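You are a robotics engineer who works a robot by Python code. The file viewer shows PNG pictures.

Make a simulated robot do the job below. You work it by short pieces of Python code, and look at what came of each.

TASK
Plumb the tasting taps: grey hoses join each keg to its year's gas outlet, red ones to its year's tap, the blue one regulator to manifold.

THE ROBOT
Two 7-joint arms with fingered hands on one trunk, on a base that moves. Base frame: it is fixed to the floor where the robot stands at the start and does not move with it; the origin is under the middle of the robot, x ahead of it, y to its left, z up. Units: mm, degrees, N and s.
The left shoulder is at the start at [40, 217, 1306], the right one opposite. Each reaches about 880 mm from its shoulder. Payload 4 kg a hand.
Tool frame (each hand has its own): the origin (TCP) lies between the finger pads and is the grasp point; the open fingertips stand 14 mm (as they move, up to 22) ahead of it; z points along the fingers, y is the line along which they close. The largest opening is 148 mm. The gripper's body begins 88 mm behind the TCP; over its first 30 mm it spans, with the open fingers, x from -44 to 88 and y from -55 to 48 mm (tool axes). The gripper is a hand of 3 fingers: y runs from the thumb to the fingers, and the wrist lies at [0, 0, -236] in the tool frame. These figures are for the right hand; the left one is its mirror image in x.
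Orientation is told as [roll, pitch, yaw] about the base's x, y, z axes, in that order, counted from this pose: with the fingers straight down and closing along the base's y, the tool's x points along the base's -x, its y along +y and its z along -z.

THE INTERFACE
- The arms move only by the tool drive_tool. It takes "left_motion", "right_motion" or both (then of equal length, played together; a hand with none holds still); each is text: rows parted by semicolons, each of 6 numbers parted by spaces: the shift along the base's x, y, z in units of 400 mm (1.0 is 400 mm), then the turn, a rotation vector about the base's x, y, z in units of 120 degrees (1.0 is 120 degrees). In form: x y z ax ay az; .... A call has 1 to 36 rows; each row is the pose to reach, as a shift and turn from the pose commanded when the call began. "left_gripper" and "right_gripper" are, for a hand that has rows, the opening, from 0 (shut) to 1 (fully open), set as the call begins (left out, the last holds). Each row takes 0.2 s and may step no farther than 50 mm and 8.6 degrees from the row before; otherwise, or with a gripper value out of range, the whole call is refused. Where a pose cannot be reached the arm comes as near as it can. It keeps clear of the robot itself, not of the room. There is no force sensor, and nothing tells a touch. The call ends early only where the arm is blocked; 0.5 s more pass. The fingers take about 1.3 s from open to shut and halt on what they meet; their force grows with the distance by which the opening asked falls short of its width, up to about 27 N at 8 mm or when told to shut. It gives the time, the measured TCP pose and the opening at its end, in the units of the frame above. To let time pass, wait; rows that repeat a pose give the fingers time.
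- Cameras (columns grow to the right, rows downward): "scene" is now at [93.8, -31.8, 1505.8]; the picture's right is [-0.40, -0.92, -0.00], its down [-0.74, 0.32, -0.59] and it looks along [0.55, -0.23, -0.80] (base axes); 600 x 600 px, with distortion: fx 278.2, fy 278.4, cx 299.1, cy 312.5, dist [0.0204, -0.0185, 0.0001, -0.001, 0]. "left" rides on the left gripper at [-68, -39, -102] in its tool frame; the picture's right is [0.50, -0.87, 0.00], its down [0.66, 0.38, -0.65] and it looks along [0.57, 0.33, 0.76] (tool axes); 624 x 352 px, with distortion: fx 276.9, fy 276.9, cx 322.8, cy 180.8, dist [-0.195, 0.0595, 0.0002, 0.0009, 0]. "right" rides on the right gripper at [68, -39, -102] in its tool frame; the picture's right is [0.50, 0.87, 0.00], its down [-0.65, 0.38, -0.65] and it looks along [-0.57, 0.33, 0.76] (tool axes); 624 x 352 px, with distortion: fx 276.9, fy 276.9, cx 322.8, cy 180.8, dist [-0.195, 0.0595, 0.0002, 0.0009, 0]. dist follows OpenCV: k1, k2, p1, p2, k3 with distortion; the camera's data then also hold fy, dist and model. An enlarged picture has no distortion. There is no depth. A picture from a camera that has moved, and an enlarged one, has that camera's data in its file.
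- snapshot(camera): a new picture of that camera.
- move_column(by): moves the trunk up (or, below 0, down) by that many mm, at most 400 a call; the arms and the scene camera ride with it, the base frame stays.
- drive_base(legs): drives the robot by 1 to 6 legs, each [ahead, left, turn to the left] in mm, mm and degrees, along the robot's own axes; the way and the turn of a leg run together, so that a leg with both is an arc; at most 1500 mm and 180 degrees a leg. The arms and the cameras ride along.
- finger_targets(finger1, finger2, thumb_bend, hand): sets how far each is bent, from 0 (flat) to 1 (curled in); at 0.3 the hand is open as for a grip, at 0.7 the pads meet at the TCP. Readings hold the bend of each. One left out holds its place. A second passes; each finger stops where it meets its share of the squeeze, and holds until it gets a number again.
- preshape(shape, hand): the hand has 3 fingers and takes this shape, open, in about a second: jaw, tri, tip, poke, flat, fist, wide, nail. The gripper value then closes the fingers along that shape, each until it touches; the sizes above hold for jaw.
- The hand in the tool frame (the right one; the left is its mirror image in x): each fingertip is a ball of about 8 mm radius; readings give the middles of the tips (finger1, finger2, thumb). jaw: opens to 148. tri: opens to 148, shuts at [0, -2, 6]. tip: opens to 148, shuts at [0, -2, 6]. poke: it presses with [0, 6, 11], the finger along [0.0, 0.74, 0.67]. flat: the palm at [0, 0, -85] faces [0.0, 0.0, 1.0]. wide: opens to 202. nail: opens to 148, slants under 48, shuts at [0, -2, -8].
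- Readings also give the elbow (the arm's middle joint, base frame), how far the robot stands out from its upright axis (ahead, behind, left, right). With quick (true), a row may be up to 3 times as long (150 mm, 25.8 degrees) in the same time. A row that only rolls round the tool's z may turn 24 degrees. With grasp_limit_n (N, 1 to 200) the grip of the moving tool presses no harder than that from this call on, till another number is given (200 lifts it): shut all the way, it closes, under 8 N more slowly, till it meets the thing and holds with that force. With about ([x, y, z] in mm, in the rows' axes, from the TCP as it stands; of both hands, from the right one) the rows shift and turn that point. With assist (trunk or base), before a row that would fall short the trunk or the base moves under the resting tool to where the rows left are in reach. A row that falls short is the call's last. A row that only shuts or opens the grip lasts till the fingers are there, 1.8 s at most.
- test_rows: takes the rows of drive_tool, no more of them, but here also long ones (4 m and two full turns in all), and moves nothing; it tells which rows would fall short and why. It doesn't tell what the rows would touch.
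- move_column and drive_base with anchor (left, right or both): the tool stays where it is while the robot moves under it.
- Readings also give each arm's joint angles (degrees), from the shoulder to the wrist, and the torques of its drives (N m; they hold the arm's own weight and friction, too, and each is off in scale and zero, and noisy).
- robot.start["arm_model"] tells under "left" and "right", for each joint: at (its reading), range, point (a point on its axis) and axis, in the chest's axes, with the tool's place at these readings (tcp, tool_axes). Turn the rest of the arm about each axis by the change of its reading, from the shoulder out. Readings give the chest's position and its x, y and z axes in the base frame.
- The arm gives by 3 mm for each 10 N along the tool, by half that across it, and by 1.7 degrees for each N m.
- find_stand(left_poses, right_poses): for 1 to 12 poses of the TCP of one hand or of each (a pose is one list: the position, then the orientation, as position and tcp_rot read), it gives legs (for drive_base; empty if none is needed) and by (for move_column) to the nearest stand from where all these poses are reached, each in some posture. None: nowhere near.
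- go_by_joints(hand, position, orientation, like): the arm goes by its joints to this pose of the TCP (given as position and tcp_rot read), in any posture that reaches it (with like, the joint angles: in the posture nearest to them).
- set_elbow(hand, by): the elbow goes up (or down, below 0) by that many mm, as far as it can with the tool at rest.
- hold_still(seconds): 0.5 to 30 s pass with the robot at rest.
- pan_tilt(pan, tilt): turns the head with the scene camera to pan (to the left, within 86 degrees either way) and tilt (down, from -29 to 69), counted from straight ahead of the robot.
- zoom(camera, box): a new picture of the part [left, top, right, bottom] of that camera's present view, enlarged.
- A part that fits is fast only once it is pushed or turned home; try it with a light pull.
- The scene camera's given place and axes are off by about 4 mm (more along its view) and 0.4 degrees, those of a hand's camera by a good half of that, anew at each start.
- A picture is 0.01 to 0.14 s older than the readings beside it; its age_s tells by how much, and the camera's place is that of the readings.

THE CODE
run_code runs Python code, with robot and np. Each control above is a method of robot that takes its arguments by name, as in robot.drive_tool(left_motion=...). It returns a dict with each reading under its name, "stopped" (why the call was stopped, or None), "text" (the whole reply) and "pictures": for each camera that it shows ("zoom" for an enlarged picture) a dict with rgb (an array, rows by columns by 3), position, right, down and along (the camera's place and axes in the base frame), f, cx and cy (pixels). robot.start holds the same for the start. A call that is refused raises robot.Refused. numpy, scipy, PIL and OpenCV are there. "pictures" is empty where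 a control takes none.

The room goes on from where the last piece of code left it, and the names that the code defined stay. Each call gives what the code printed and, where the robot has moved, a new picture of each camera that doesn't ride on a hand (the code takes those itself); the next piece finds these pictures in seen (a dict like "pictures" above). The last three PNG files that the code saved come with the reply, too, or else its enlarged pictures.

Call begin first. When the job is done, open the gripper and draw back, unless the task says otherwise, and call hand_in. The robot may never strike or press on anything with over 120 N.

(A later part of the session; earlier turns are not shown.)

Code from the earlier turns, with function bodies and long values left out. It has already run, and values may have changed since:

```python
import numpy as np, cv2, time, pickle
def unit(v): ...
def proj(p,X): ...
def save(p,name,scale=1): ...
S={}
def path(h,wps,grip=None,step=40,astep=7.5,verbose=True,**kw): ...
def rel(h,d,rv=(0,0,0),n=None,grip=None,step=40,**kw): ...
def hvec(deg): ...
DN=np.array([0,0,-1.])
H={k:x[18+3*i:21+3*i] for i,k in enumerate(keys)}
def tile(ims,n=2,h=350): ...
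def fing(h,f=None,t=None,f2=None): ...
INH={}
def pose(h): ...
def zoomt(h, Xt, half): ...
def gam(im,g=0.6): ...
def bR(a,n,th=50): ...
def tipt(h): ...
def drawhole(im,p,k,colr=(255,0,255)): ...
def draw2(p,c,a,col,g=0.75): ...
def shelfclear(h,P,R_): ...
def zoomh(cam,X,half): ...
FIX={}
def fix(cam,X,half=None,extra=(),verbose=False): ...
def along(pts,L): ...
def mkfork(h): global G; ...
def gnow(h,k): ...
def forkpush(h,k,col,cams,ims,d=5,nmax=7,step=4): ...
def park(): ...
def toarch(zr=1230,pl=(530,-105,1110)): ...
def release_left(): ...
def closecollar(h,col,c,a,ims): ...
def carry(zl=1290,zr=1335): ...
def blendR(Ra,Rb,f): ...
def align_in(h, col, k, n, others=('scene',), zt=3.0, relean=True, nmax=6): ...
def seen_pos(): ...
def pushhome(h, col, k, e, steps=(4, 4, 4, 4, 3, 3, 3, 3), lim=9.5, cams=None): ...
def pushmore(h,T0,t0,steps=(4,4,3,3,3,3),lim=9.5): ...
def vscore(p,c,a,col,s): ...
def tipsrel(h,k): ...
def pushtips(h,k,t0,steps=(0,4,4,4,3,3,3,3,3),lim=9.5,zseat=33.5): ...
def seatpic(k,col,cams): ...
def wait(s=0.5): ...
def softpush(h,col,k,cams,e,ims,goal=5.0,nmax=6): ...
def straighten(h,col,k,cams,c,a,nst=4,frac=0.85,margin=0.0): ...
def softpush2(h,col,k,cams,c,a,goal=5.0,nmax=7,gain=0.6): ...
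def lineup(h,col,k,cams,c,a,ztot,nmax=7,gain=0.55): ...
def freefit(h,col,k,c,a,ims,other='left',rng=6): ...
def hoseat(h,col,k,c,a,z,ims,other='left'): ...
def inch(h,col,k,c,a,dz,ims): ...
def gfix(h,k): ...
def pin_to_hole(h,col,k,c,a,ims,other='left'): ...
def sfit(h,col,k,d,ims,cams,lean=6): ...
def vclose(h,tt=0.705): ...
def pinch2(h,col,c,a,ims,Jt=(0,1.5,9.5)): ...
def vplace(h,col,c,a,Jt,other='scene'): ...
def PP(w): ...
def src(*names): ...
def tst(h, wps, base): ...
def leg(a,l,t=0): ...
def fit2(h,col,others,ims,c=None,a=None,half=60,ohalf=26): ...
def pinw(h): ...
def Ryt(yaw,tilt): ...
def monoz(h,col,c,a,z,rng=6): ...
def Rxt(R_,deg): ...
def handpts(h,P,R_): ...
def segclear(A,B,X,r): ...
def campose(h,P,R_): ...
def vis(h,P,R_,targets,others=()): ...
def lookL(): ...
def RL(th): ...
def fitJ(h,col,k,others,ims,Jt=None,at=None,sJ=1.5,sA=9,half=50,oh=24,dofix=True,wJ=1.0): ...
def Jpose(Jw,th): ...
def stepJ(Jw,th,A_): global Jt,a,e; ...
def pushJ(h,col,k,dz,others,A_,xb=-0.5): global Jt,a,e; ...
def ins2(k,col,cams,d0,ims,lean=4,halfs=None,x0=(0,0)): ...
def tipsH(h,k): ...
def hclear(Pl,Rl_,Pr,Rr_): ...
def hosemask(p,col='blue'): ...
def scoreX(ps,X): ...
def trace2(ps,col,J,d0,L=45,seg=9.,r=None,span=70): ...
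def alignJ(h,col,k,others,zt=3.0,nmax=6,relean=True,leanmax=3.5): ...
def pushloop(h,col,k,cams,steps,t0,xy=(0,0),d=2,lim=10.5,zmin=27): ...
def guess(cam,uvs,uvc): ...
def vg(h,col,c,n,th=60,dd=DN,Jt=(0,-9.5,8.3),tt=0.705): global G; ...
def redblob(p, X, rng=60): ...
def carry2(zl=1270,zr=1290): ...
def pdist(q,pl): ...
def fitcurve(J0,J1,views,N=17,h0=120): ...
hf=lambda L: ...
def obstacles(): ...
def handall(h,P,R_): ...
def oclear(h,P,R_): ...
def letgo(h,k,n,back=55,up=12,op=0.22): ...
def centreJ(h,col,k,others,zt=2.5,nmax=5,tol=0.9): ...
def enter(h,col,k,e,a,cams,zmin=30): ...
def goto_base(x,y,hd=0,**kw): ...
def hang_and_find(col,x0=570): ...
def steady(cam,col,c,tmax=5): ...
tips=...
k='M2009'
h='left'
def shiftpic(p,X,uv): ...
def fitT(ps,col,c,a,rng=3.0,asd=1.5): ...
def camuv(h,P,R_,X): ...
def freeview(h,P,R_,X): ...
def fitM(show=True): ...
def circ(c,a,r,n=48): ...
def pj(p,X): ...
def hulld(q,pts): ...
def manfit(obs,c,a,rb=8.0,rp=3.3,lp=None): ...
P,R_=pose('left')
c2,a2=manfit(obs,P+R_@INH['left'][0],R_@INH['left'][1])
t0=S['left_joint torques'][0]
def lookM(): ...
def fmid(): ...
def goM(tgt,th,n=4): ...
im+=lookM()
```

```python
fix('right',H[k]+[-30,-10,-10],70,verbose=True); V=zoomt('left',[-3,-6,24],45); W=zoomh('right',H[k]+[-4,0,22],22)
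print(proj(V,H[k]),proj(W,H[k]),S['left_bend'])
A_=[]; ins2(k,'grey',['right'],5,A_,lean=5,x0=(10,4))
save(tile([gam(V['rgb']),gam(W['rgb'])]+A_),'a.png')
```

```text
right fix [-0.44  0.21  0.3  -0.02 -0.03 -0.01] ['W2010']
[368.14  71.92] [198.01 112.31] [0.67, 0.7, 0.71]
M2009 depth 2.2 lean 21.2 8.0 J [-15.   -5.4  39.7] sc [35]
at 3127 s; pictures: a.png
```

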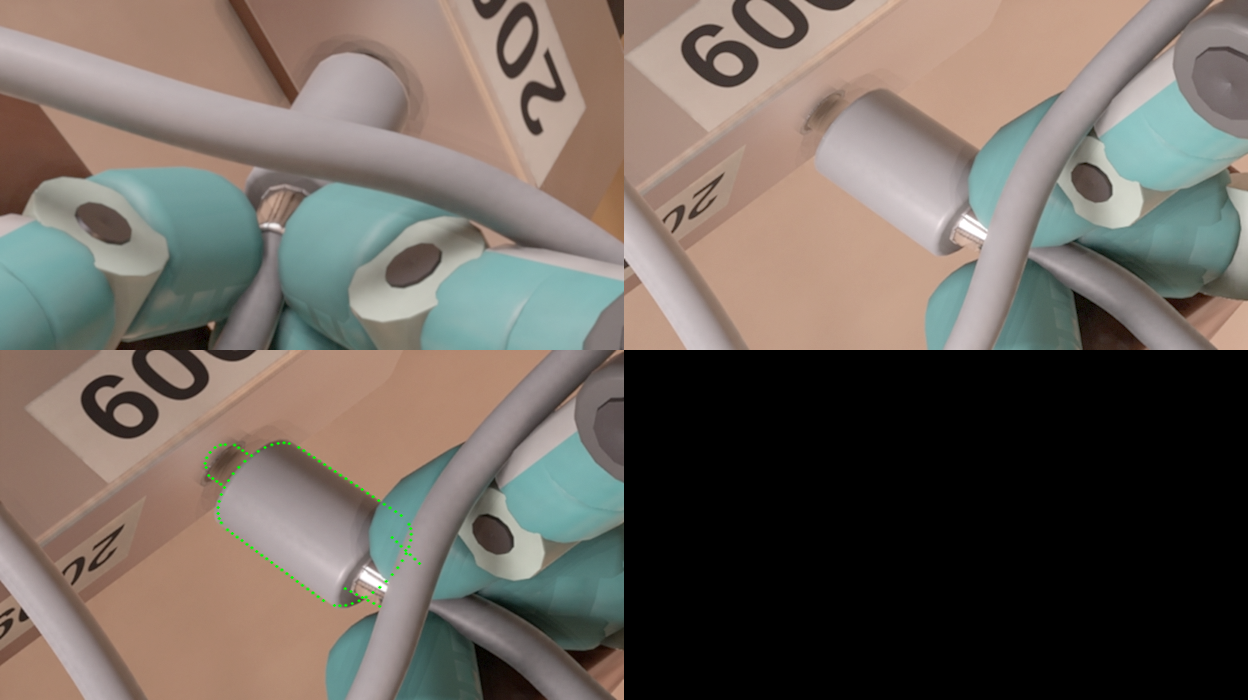

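```python
V2=shiftpic(V,H[k],proj(V,H[k])+[0,0])
obs=[(V2,[(291,106),(310,74),(325,58),(350,53),(380,59),(400,78),(407,100),(403,120),(392,133),(247,187)],[],(270,227)),
     (W,[(348,146),(306,117),(264,91),(244,90),(221,107),(201,132),(192,155),(198,172),(256,215),(311,253)],[],None)]
a_=unit([0.2,0.07,-1]); c3,a3=manfit(obs,H[k]+(4-24.2)*a_,a_,rb=7.85); P,R_=pose('left')
print('tip',c3+24.2*a3-H[k],np.degrees(np.arcsin(a3[:2])),'J',c3-20.7*a3-H[k],'Jt',R_.T@(c3-20.7*a3-P), FIX.keys())
save(tile([drawhole(draw2(p,c3,a3,'grey'),p,k) for p in (V2,W)]),'a.png')
```

```text
res [ 0.4 -0.1 -0.1  0.2 -0.3 -0.3 -0.1  0.3  0.8  0.4  0.8  0.4 -0.4 -0.1  0.4 -0.2  0.2  0.3  0.1 -0.   0.4  0.5]
tip [ 0.73  1.22 -4.4 ] [13.68  5.44] J [-9.88 -3.04 39.02] Jt [-6.8  -2.9   9.89] dict_keys(['scene', 'left', 'right'])
at 3127 s; pictures: a.png
```

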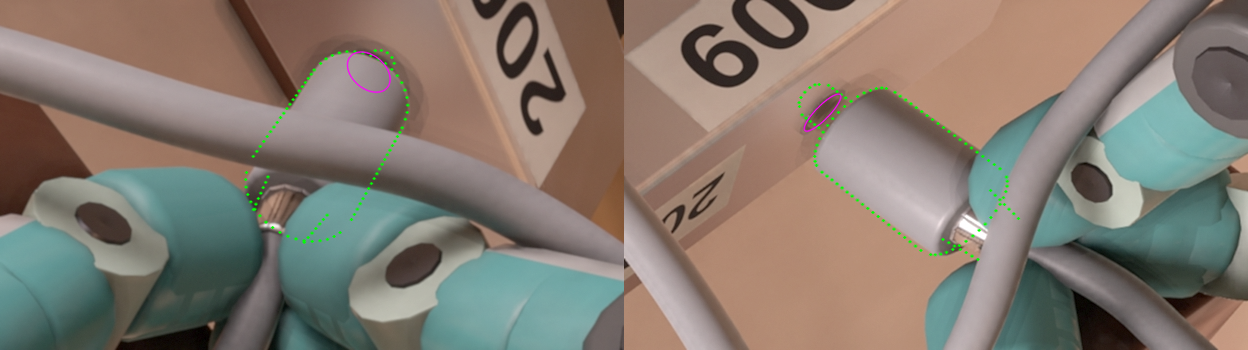

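```python
ft=tips('left')[:2].mean(0); m0=fmid(); print(m0)
for th in (55,52,49):
    for n in (0,-5,-10):
        Rn=bR(DN,hvec(n),th); print(th,n,[round(shelfclear('left',H[k]+m0+np.array(dv)-Rn@ft,Rn),1) for dv in ((0,0,0),(1.5,0.5,-3),(3,1,-6),(4,1,-9))])
```

```text
[-4.32  2.2  46.83]
55 0 [np.float64(-0.4), np.float64(-1.9), np.float64(-2.2), np.float64(-2.1)]
55 -5 [np.float64(0.3), np.float64(-1.2), np.float64(-1.6), np.float64(-1.3)]
55 -10 [np.float64(1.0), np.float64(-0.5), np.float64(-1.0), np.float64(-0.5)]
52 0 [np.float64(-0.4), np.float64(-1.8), np.float64(-2.3), np.float64(-2.0)]
52 -5 [np.float64(0.3), np.float64(-1.1), np.float64(-1.7), np.float64(-1.2)]
52 -10 [np.float64(1.0), np.float64(-0.4), np.float64(-1.0), np.float64(-0.3)]
49 0 [np.float64(-0.3), np.float64(-1.8), np.float64(-2.3), np.float64(-1.8)]
49 -5 [np.float64(0.4), np.float64(-1.1), np.float64(-1.7), np.float64(-1.0)]
49 -10 [np.float64(1.1), np.float64(-0.4), np.float64(-1.1), np.float64(-0.2)]
at 3127 s; pictures: 6028_zoom.png, 6029_zoom.png
```

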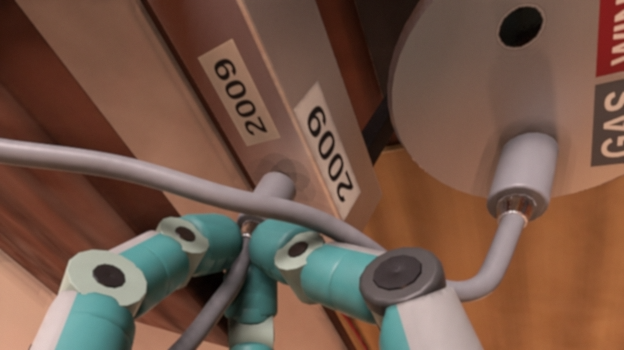

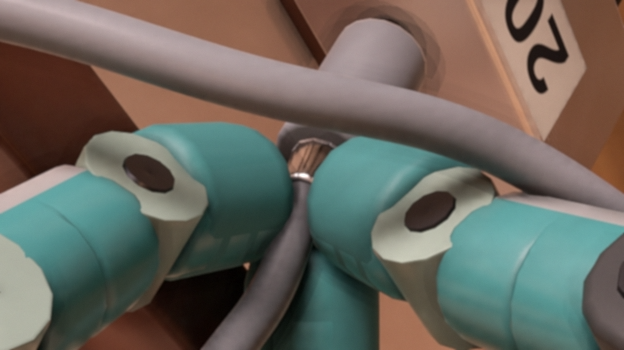

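```python
def stepM(dv,th=None,n=None):
    P,R_=pose('left'); ft=tips('left')[:2].mean(0)
    if th is None: rel('left',list(dv),n=3)
    else:
        Rn=bR(DN,hvec(n),th); path('left',[(P+R_@ft+np.array(dv)-Rn@ft,Rn)],step=1.5,astep=1.2,verbose=False)
    wait(0.6); return lookM()
im=stepM((1.0,0,-3),54,-5); save(tile(im),'a.png')
```

```text
left at [ 604.4 -438.7 1083.3] rpy [ 36.    0.2 -94.9] err [-2.82 -0.83  3.79] 0.2 gap 2.8
left no holes
dead [ 8.5  4.6 -0.7] tips [[-4.9, -5.2, 48.1], [-5.9, 11.3, 46.9], [-16.7, 5.2, 40.4]] dtq 5.7 shelf 3.3 [-9.   7.8  6.6  7.3  5.1  6.2  0.3 -7.   5.5]
at 3129 s; pictures: scene, a.png
```

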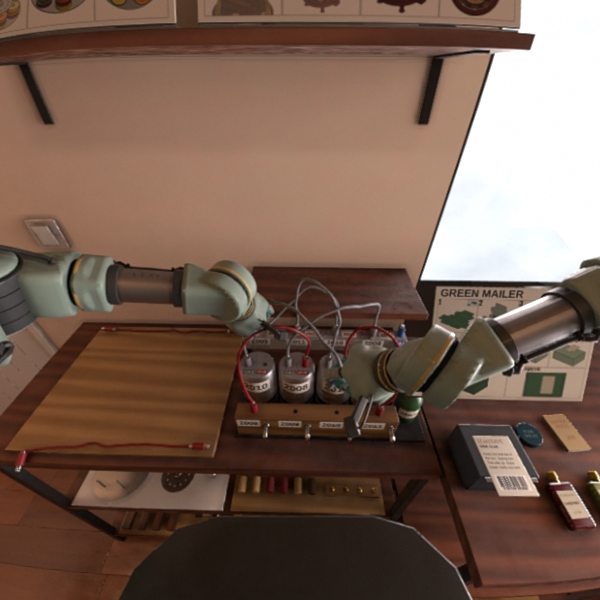

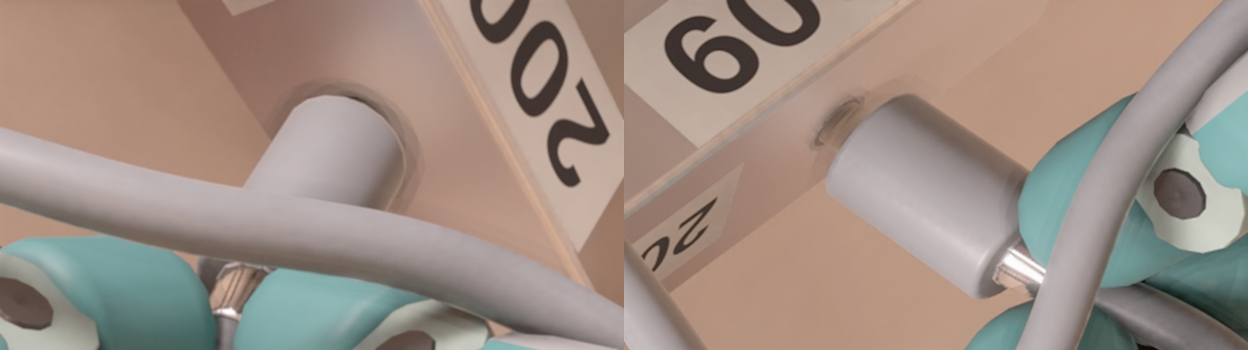

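```python
im=stepM((2.2,0.3,0.5),51,-5); im+=stepM((2.2,0.3,0),48,-5); save(tile(im),'a.png')
```

```text
left no holes
dead [13.3  4.9 -0. ] tips [[-2.8, -4.5, 48.0], [-3.6, 12.0, 46.7], [-14.0, 6.0, 39.6]] dtq 4.8 shelf 1.2 [-9.   7.8  6.6  7.3  5.1  6.2  0.3 -7.   5.5]
left no holes
dead [16.5  4.8  0.3] tips [[-1.7, -3.8, 47.7], [-2.5, 12.6, 46.0], [-12.6, 6.4, 38.6]] dtq 5.0 shelf 0.2 [-9.   7.8  6.6  7.3  5.1  6.2  0.3 -7.   5.5]
at 3133 s; pictures: scene, a.png
```

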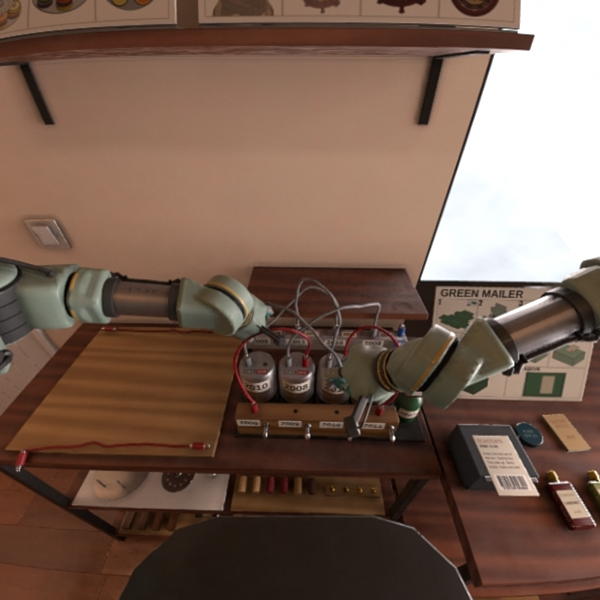

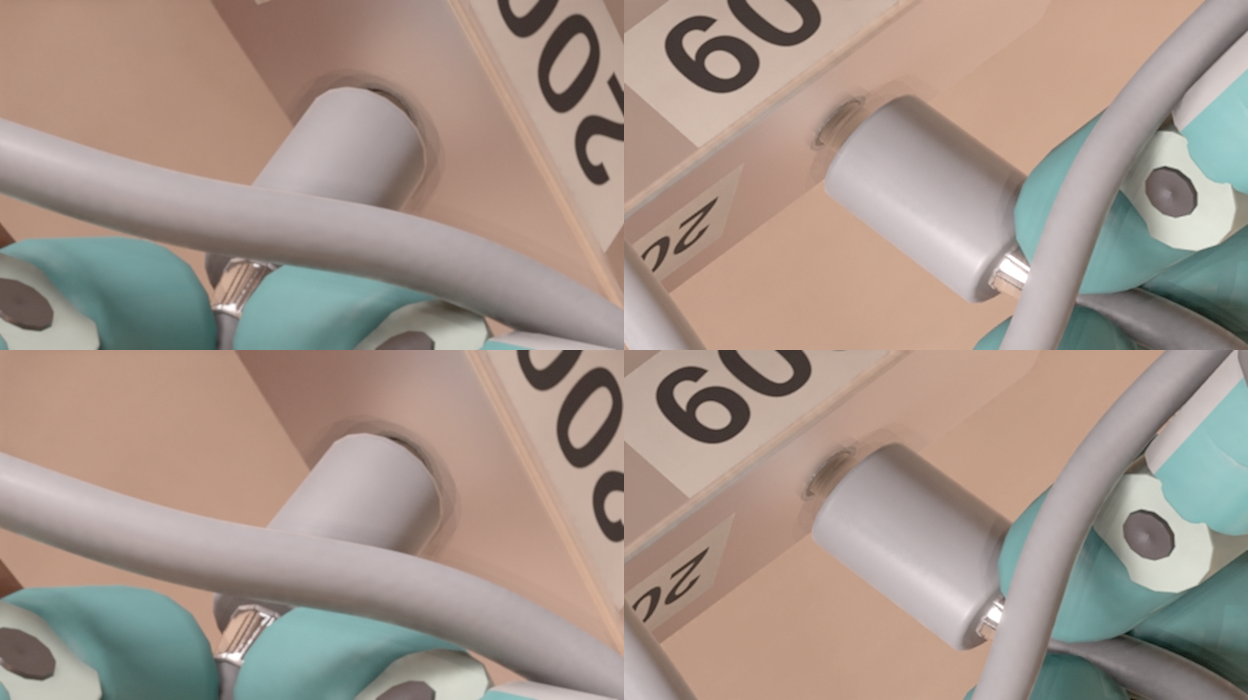

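```python
im=[]
for i in range(2):
    m=fmid(); sc=shelfclear('left',*pose('left'))
    im+=stepM((float(np.clip(sc+0.6,-1.5,1.5)),float(np.clip(3.5-m[1],-1,1))*0.6,-2.5))
save(tile(im),'a.png')
```

```text
left no holes
left no holes
dead [16.4  2.5  0.9] tips [[-2.0, -6.2, 48.2], [-2.8, 10.3, 46.6], [-12.9, 4.1, 39.0]] dtq 6.0 shelf 0.4 [-9.   7.8  6.6  7.3  5.1  6.2  0.3 -7.   5.5]
left no holes
left no holes
dead [16.5  2.5  0. ] tips [[-2.0, -5.9, 47.4], [-2.7, 10.5, 45.7], [-12.8, 4.3, 38.2]] dtq 6.4 shelf 0.4 [-9.   7.8  6.6  7.3  5.1  6.2  0.3 -7.   5.5]
at 3136 s; pictures: scene, a.png
```

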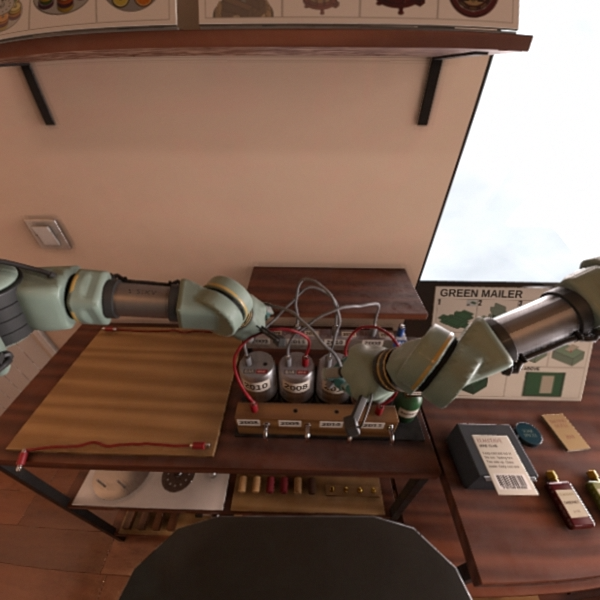

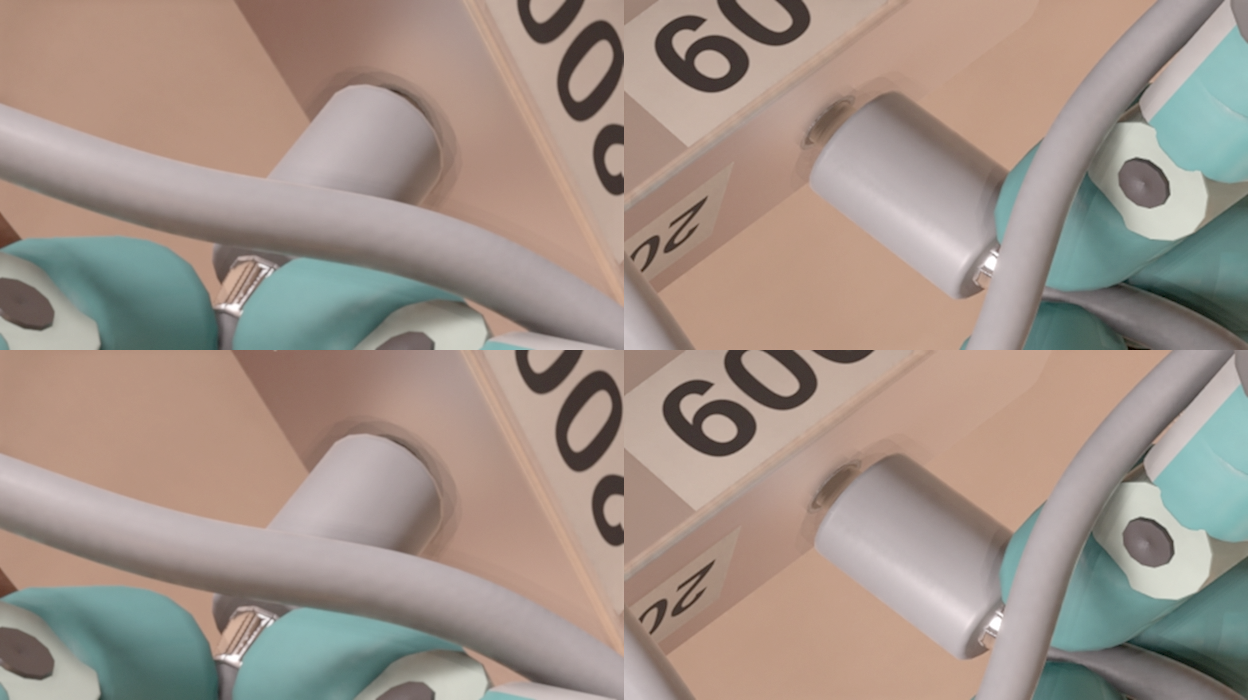

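```python
fix('left',H[k]+[-40,-10,-10],110,verbose=True); fix('right',H[k]+[-30,-10,-10],70,verbose=True); V=zoomt('left',[-3,-12,24],45); W=zoomh('right',H[k]+[-4,0,22],22)
print(proj(V,H[k]),proj(W,H[k]))
im=[]; ins2(k,'grey',['right','left'],6,im,lean=4,x0=(6,2))
save(tile([gam(V['rgb']),gam(W['rgb'])]+im),'a.png')
```

```text
left no holes
right fix [-0.24 -0.71 -0.29  0.05 -0.01 -0.03] ['W2010']
[365.8  97.5] [194.9  122.73]
left no holes
M2009 depth 5.8 lean 9.9 3.0 J [-7.  -1.9 38.5] sc [29, 11]
at 3136 s; pictures: a.png
```

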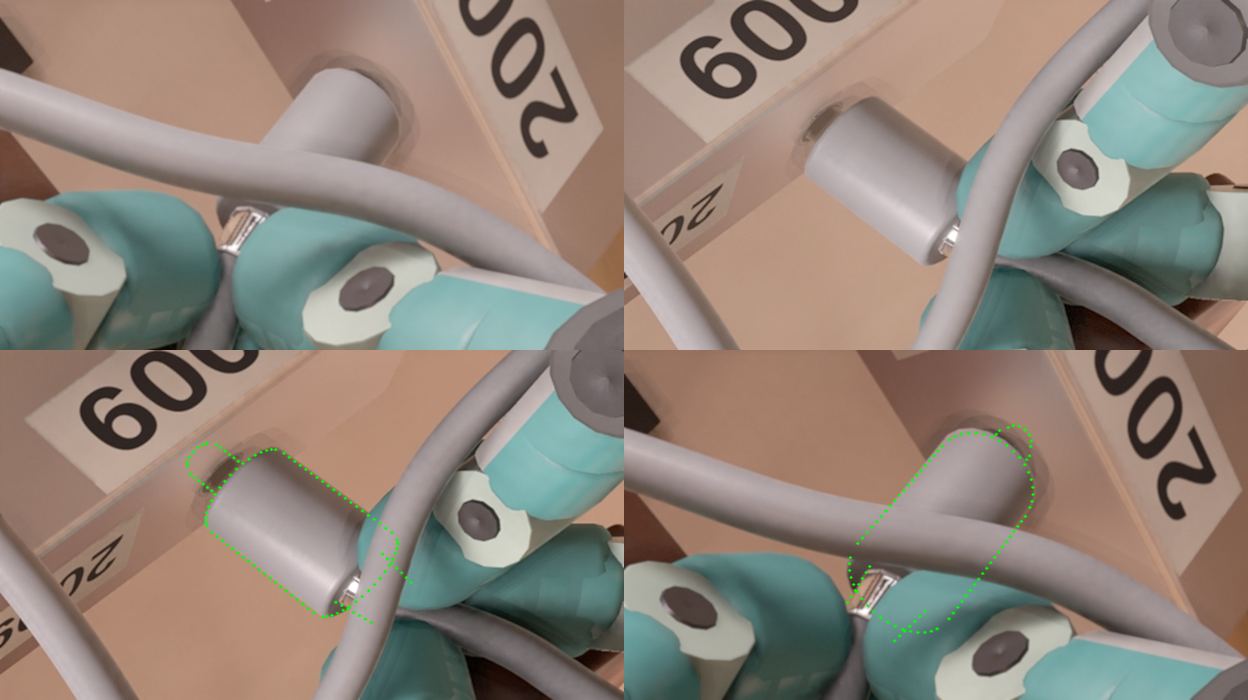

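```python
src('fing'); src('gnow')
for i in range(4):
    rel('left',[-0.3,0,2.5],n=2); wait(0.4); dt=t0-S['left_joint torques'][0]; print(fmid().round(1),'dtq %.1f'%dt)
    if dt<2.2: break
fing('left',None,0.61); wait(0.5)
im=lookM(); save(tile(im),'a.png')
```

```text
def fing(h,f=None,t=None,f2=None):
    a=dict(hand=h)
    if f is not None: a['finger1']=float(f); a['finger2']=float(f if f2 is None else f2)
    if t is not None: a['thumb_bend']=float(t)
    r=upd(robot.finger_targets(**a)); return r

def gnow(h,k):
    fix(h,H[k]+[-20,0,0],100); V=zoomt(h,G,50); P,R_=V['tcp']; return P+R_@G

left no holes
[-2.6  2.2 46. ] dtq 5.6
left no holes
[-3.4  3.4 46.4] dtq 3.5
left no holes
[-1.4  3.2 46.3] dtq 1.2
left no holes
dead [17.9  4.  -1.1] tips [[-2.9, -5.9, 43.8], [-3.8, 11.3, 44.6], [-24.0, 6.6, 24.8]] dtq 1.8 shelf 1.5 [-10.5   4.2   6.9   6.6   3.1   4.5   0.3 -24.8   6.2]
at 3142 s; pictures: scene, a.png
```

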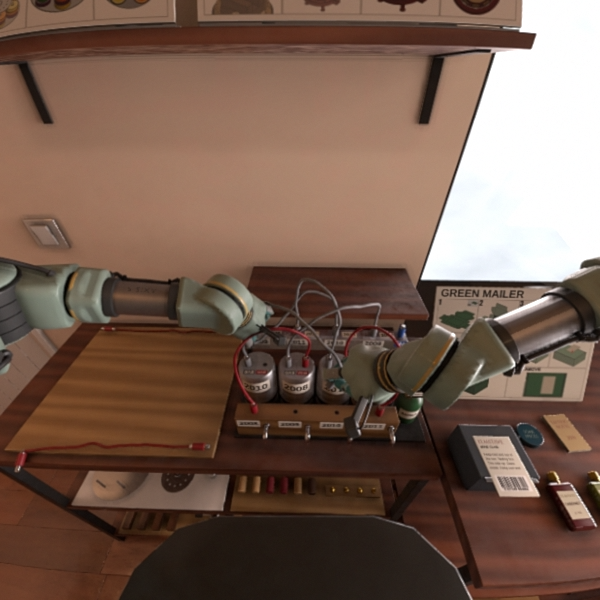

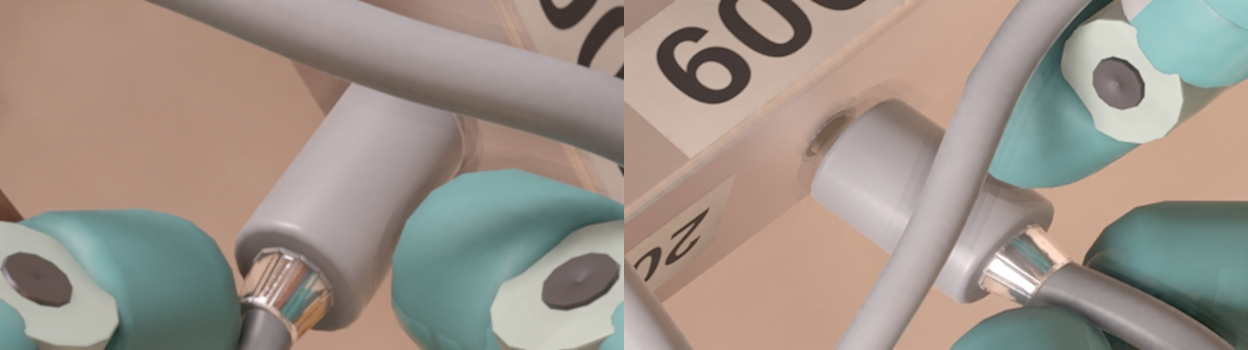

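```python
rel('left',[-2.5,0,0.5],n=2); fing('left',0.664); wait(0.5)
im=lookM(); A_=[]; d,c3,a3=ins2(k,'grey',['right','left'],6,A_,lean=4,x0=(8,2)); save(tile(im+A_),'a.png')
```

```text
left no holes
dead [13.6  5.9  0.3] tips [[-4.3, -6.7, 46.4], [-3.8, 19.1, 48.6], [-28.2, 8.2, 26.3]] dtq 0.7 shelf 2.7 [-12.8   7.2   7.9  12.9   7.7   5.    0.3 -24.8   6.2]
left no holes
M2009 depth 5.6 lean 12.0 -3.5 J [-7.9  2.3 38.4] sc [3, 17]
at 3145 s; pictures: scene, a.png
```

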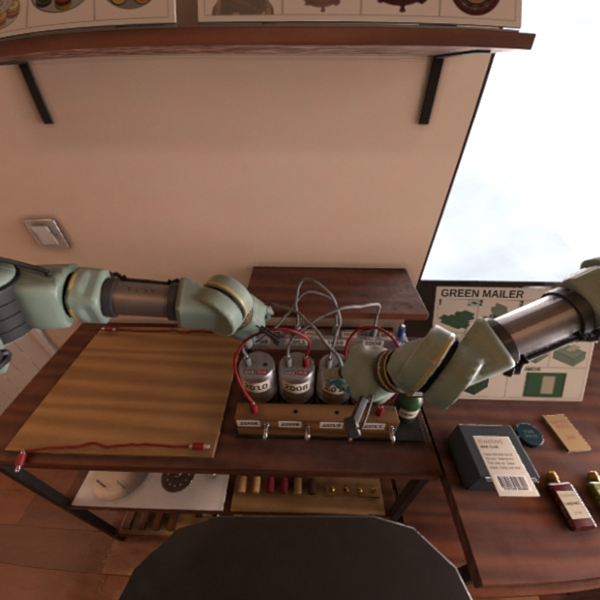

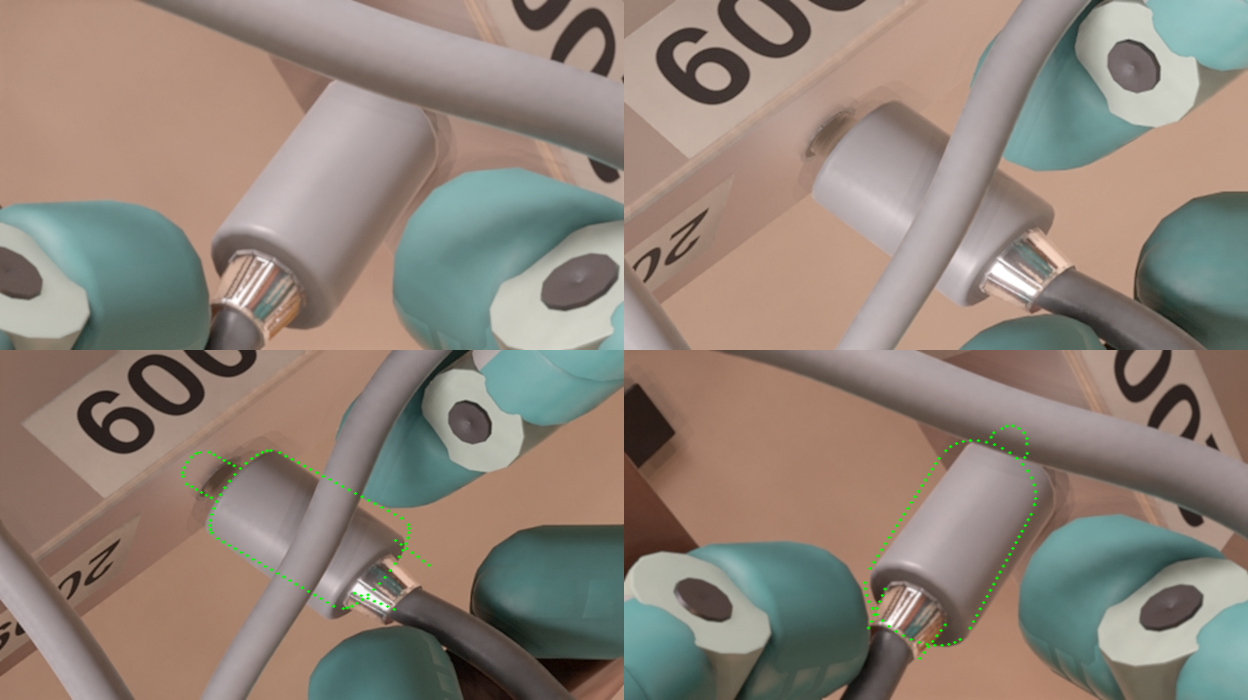

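```python
def toM(tgt,gain=0.9):
    m=fmid(); dv=(np.array(tgt,float)-m)*gain; rel('left',list(dv),n=3); wait(0.6); return lookM()
im=toM((-4,2.2,46)); t0=S['left_joint torques'][0]; print(t0)
im=toM((-3.5,2.5,40)); save(tile(im),'a.png')
```

```text
left no holes
left no holes
dead [16.2  1.  -1.4] tips [[-1.3, -10.2, 44.7], [-2.4, 16.7, 46.1], [-25.6, 3.6, 24.6]] dtq 1.5 shelf -0.4 [-11.5   7.5   8.2  15.2   6.    4.6   0.3 -24.8   6.2]
15.58
left no holes
dead [16.7  1.8 -6.4] tips [[-0.8, -12.4, 41.4], [0.6, 13.1, 41.7], [-23.4, 2.8, 20.8]] dtq 0.5 shelf -0.9 [-13.2   8.3   6.4  12.3   8.    5.4   0.1 -23.1   5.8]
at 3149 s; pictures: scene, a.png
```

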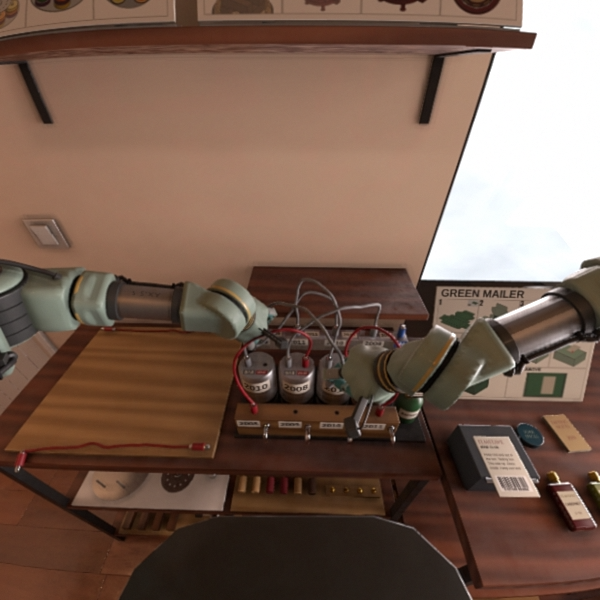

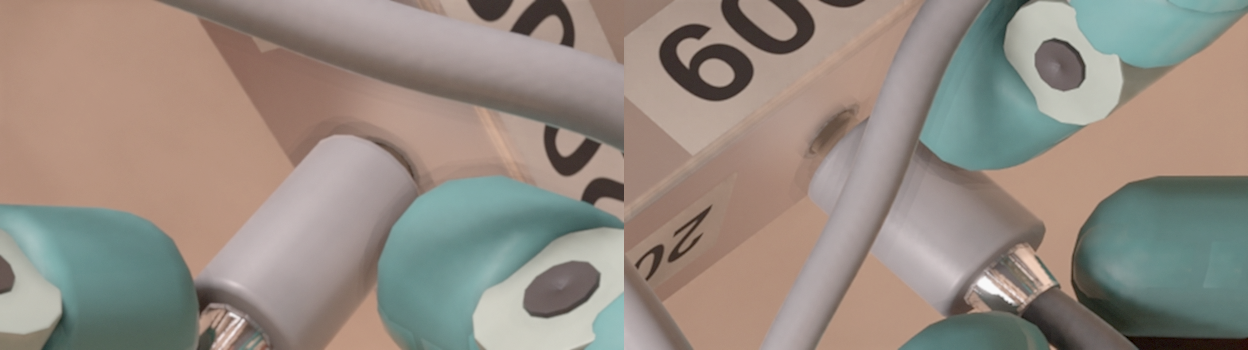

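```python
im=toM((-4.5,-1.3,39.5)); fing('left',0.674,0.60); wait(0.3); im=lookM()
m=fmid(); rel('left',[1.2,0.4,-3],n=3); wait(0.6); im+=lookM(); save(tile(im),'a.png')
```

```text
dead [12.8 -0.1 -8.2] tips [[-4.6, -13.8, 39.8], [-3.3, 11.7, 40.1], [-27.2, 1.4, 19.2]] dtq 1.5 shelf 3.3 [-13.2   8.3   6.4  12.3   8.    5.4   0.1 -23.1   5.8]
dead [13.7 -0.9 -8.2] tips [[-6.2, -13.3, 39.3], [-3.7, 11.3, 38.8], [-27.4, 0.9, 19.5]] dtq 1.2 shelf 4.0 [-12.8   6.8   5.7  11.9   6.9   6.1  -0.3 -23.    5.5]
dead [ 15.9   0.1 -10.3] tips [[-4.0, -12.1, 35.9], [-2.8, 12.8, 35.7], [-25.4, 0.9, 16.8]] dtq 2.2 shelf 3.7 [-11.5   6.4   6.3  13.4   5.7   5.7  -0.3 -23.    5.5]
at 3155 s; pictures: scene, a.png
```

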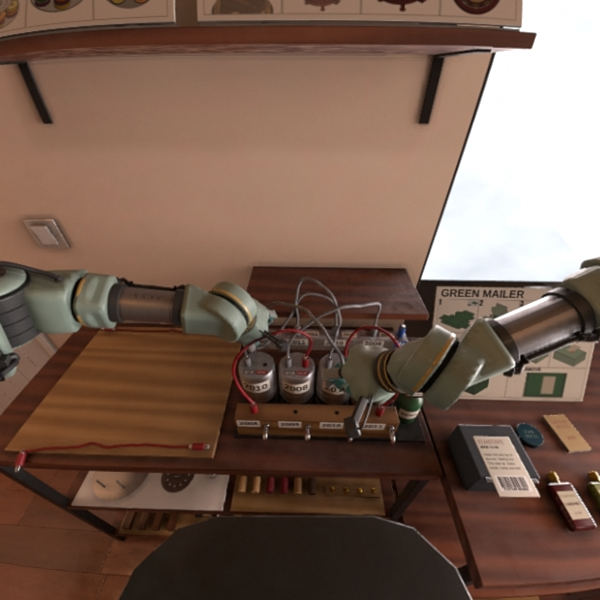

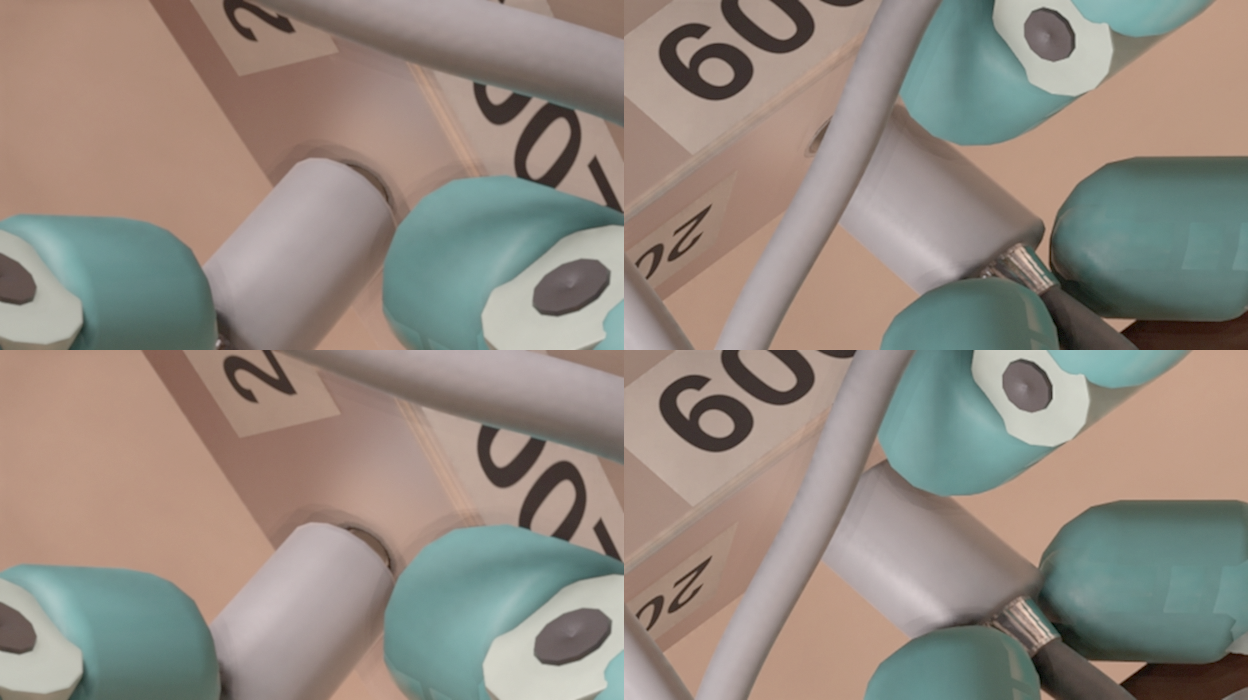

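```python
im=[]
for i in range(3):
    m=fmid(); rel('left',[float(np.clip(-0.5-m[0],-1.5,1.5))*0.85,float(np.clip(0.8-m[1],-1.5,1.5))*0.6,-3],n=3); wait(0.6); im+=lookM()
    if t0-S['left_joint torques'][0]>11 or fmid()[2]<29: break
save(tile(im),'a.png')
```

```text
dead [ 13.6  -1.7 -14. ] tips [[-2.7, -13.9, 33.5], [-0.5, 11.9, 33.4], [-26.4, -0.2, 14.0]] dtq 1.1 shelf 3.2 [-12.1   8.4   7.5  13.8   8.5   7.3  -0.3 -23.    5.5]
dead [ 16.7   0.7 -14. ] tips [[-1.3, -13.8, 33.3], [0.6, 8.8, 36.3], [-24.2, 1.9, 13.3]] dtq 3.2 shelf 1.6 [-14.1   8.2   6.9   8.6  10.3   4.4  -0.3 -23.    5.5]
dead [ 15.2   2.4 -19.1] tips [[-1.5, -14.5, 27.4], [1.6, 13.9, 33.1], [-24.3, 3.5, 8.9]] dtq 1.3 shelf 2.4 [-16.5   7.4   8.   12.   11.8   4.   -0.3 -23.    5.5]
at 3160 s; pictures: scene, a.png
```

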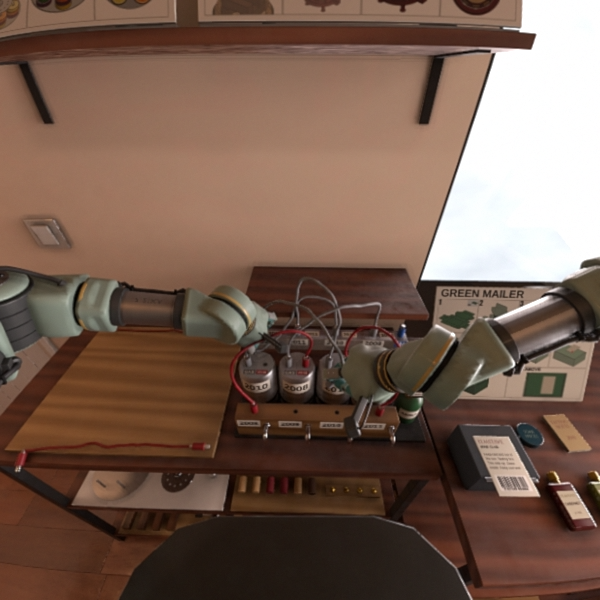

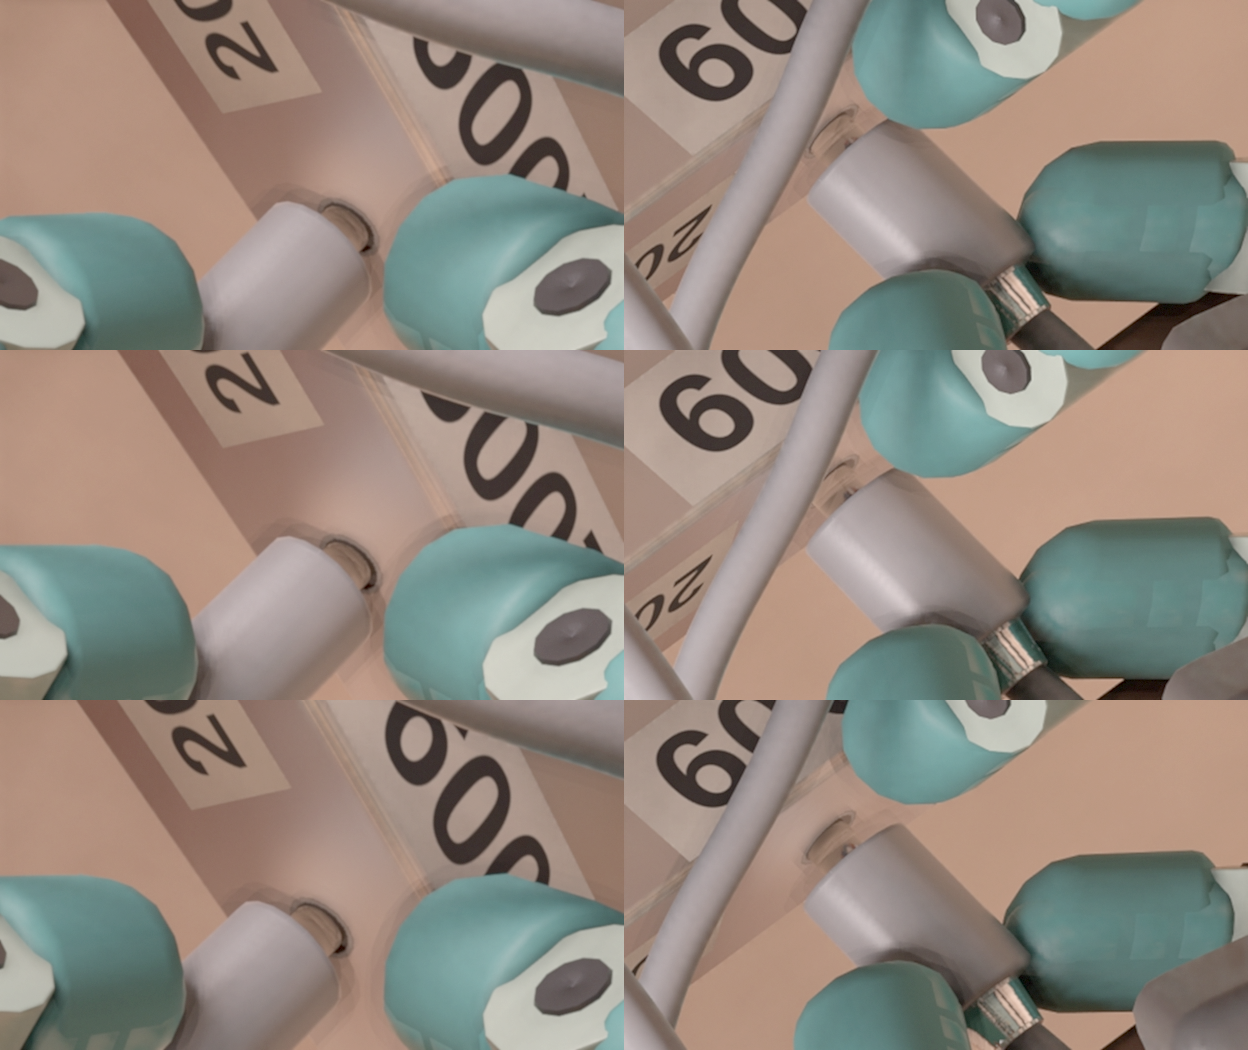

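```python
fix('left',H[k]+[-40,-10,-10],110,verbose=True); fix('right',H[k]+[-30,-10,-10],70,verbose=True)
V=zoomh('left',H[k]+[0,0,22],45); W=zoomh('right',H[k]+[-4,0,22],24)
print(proj(V,H[k]),proj(W,H[k]))
im=[]; ins2(k,'grey',['right','left'],5,im,lean=5,x0=(-6,2))
save(tile([gam(V['rgb']),gam(W['rgb'])]+im),'a.png')
```

```text
left fix [-1.38 -0.39  0.77 -0.   -0.04 -0.02] ['W2010']
right fix [ 0.19 -0.95 -0.6   0.08  0.03 -0.02] ['W2010']
[418.03  76.77] [196.11 131.03]
left no holes
M2009 depth 6.9 lean -6.8 0.2 J [ 4.3 -0.  37.8] sc [15, 5]
at 3160 s; pictures: a.png
```

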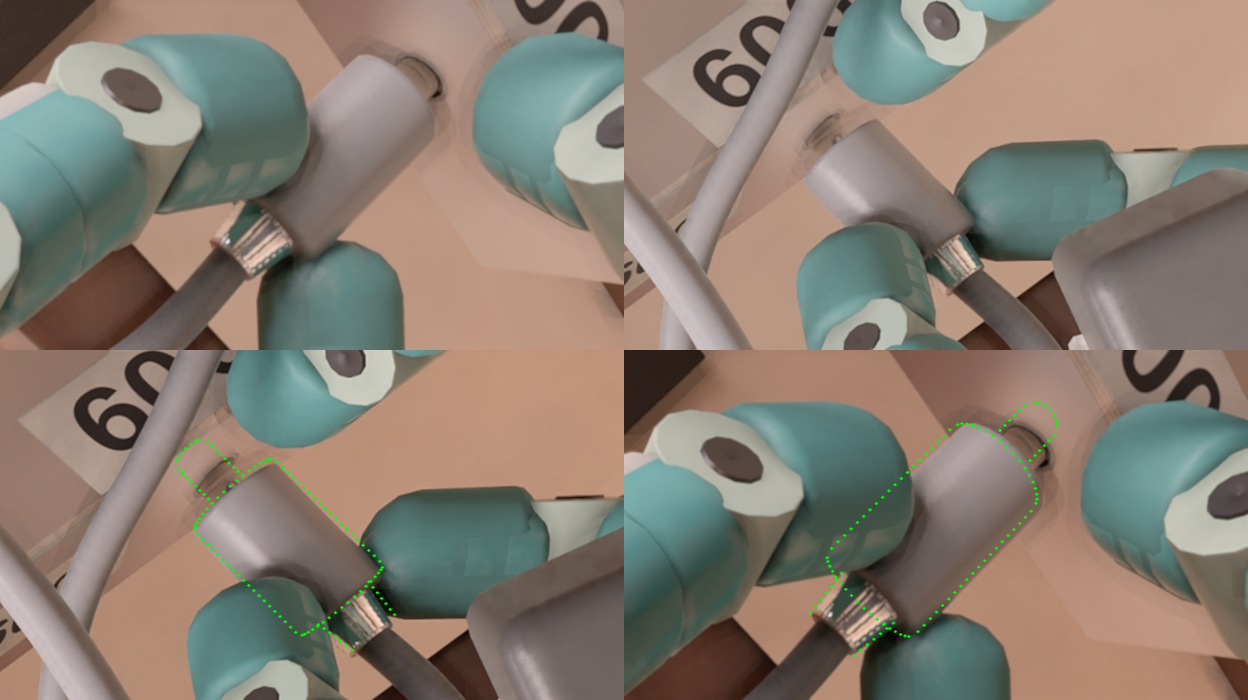

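```python
def lookM():
    fix('right',H[k]+[-30,-10,-10],70)
    V=zoomh('left',H[k]+[0,0,24],45); W=zoomh('right',H[k]+[-4,0,22],22); P,R_=pose('left')
    T=tipsH('left',k); print('tips',T.round(1).tolist(),'dtq %.1f'%(t0-S['left_joint torques'][0]),'shelf %.1f'%shelfclear('left',*pose('left')),tips('left').ravel())
    return [gam(V['rgb']),gam(W['rgb'])]
rel('left',[-3.5,0,0.5],n=3); wait(0.4); im=lookM()
fing('left',0.645); wait(0.3); lookM()
m=fmid(); rel('left',[-0.5-m[0],0.3-m[1],40-m[2]],n=5); wait(0.5); im+=lookM(); save(tile(im),'a.png')
```

```text
tips [[-4.3, -15.0, 27.9], [0.7, 11.3, 34.3], [-27.4, 3.6, 10.4]] dtq 1.2 shelf 3.3 [-17.    6.9   8.9   9.6  13.4   5.8  -0.3 -23.    5.5]
tips [[-2.4, -24.4, 31.7], [3.9, 9.0, 34.9], [-27.4, 1.6, 10.4]] dtq 1.1 shelf 1.1 [-24.2  11.3   8.    9.6  16.1   7.6  -0.3 -23.    5.5]
left no holes
tips [[-5.9, -9.0, 36.2], [-2.0, 19.9, 37.2], [-30.2, 9.2, 14.1]] dtq 0.5 shelf 3.9 [-16.5  10.8   6.3  12.6  12.7   6.2  -0.3 -23.    5.5]
at 3168 s; pictures: scene, a.png
```

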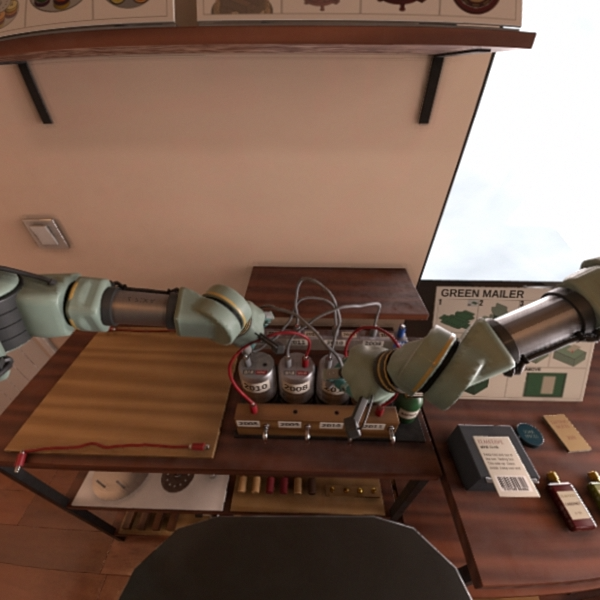

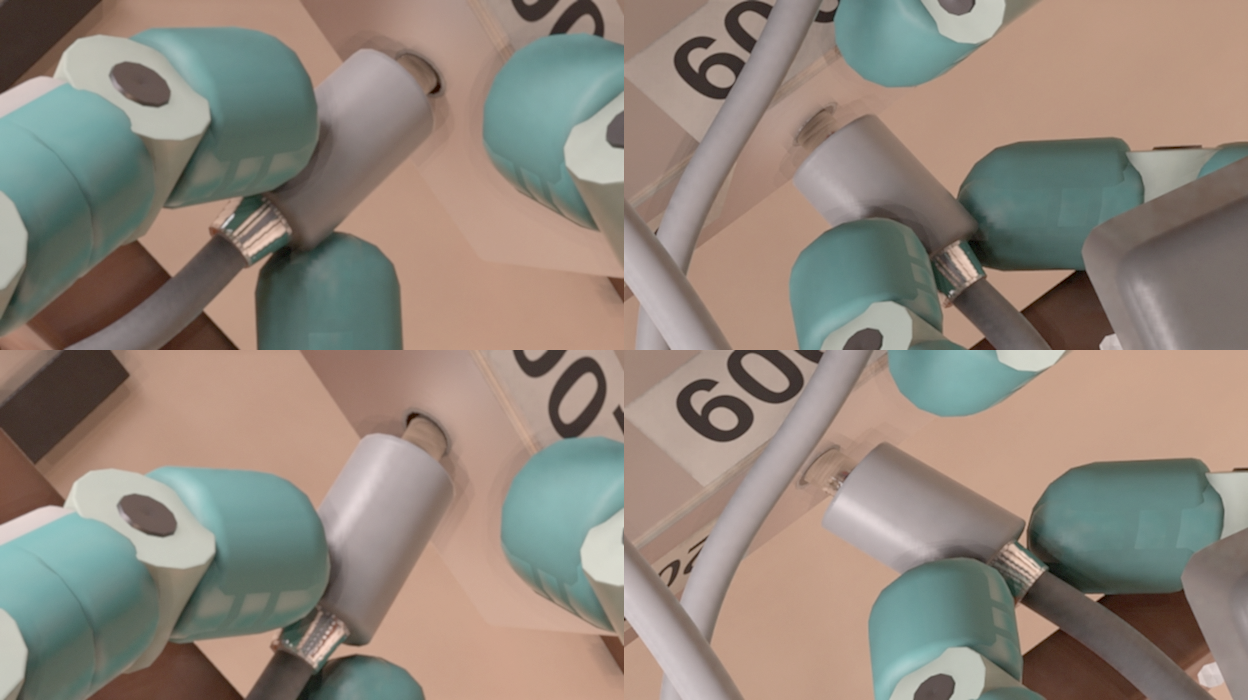

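```python
rel('left',[1.2,-2.5,0],n=3); wait(0.5); im=lookM(); rel('left',[1.2,-2.5,0],n=3); wait(0.5); im+=lookM(); save(tile(im),'a.png')
```

```text
tips [[-6.5, -10.7, 35.9], [-0.2, 18.5, 37.1], [-28.3, 7.7, 14.0]] dtq 0.6 shelf 2.3 [-17.    8.8   4.8  12.6  12.7   6.2  -0.3 -23.    5.5]
tips [[-3.4, -13.9, 36.0], [2.2, 15.7, 37.3], [-28.4, 4.9, 13.1]] dtq 0.7 shelf 0.3 [-16.8  10.2   6.2  13.2  13.4   7.    0.  -24.8   5.5]
at 3172 s; pictures: scene, a.png
```

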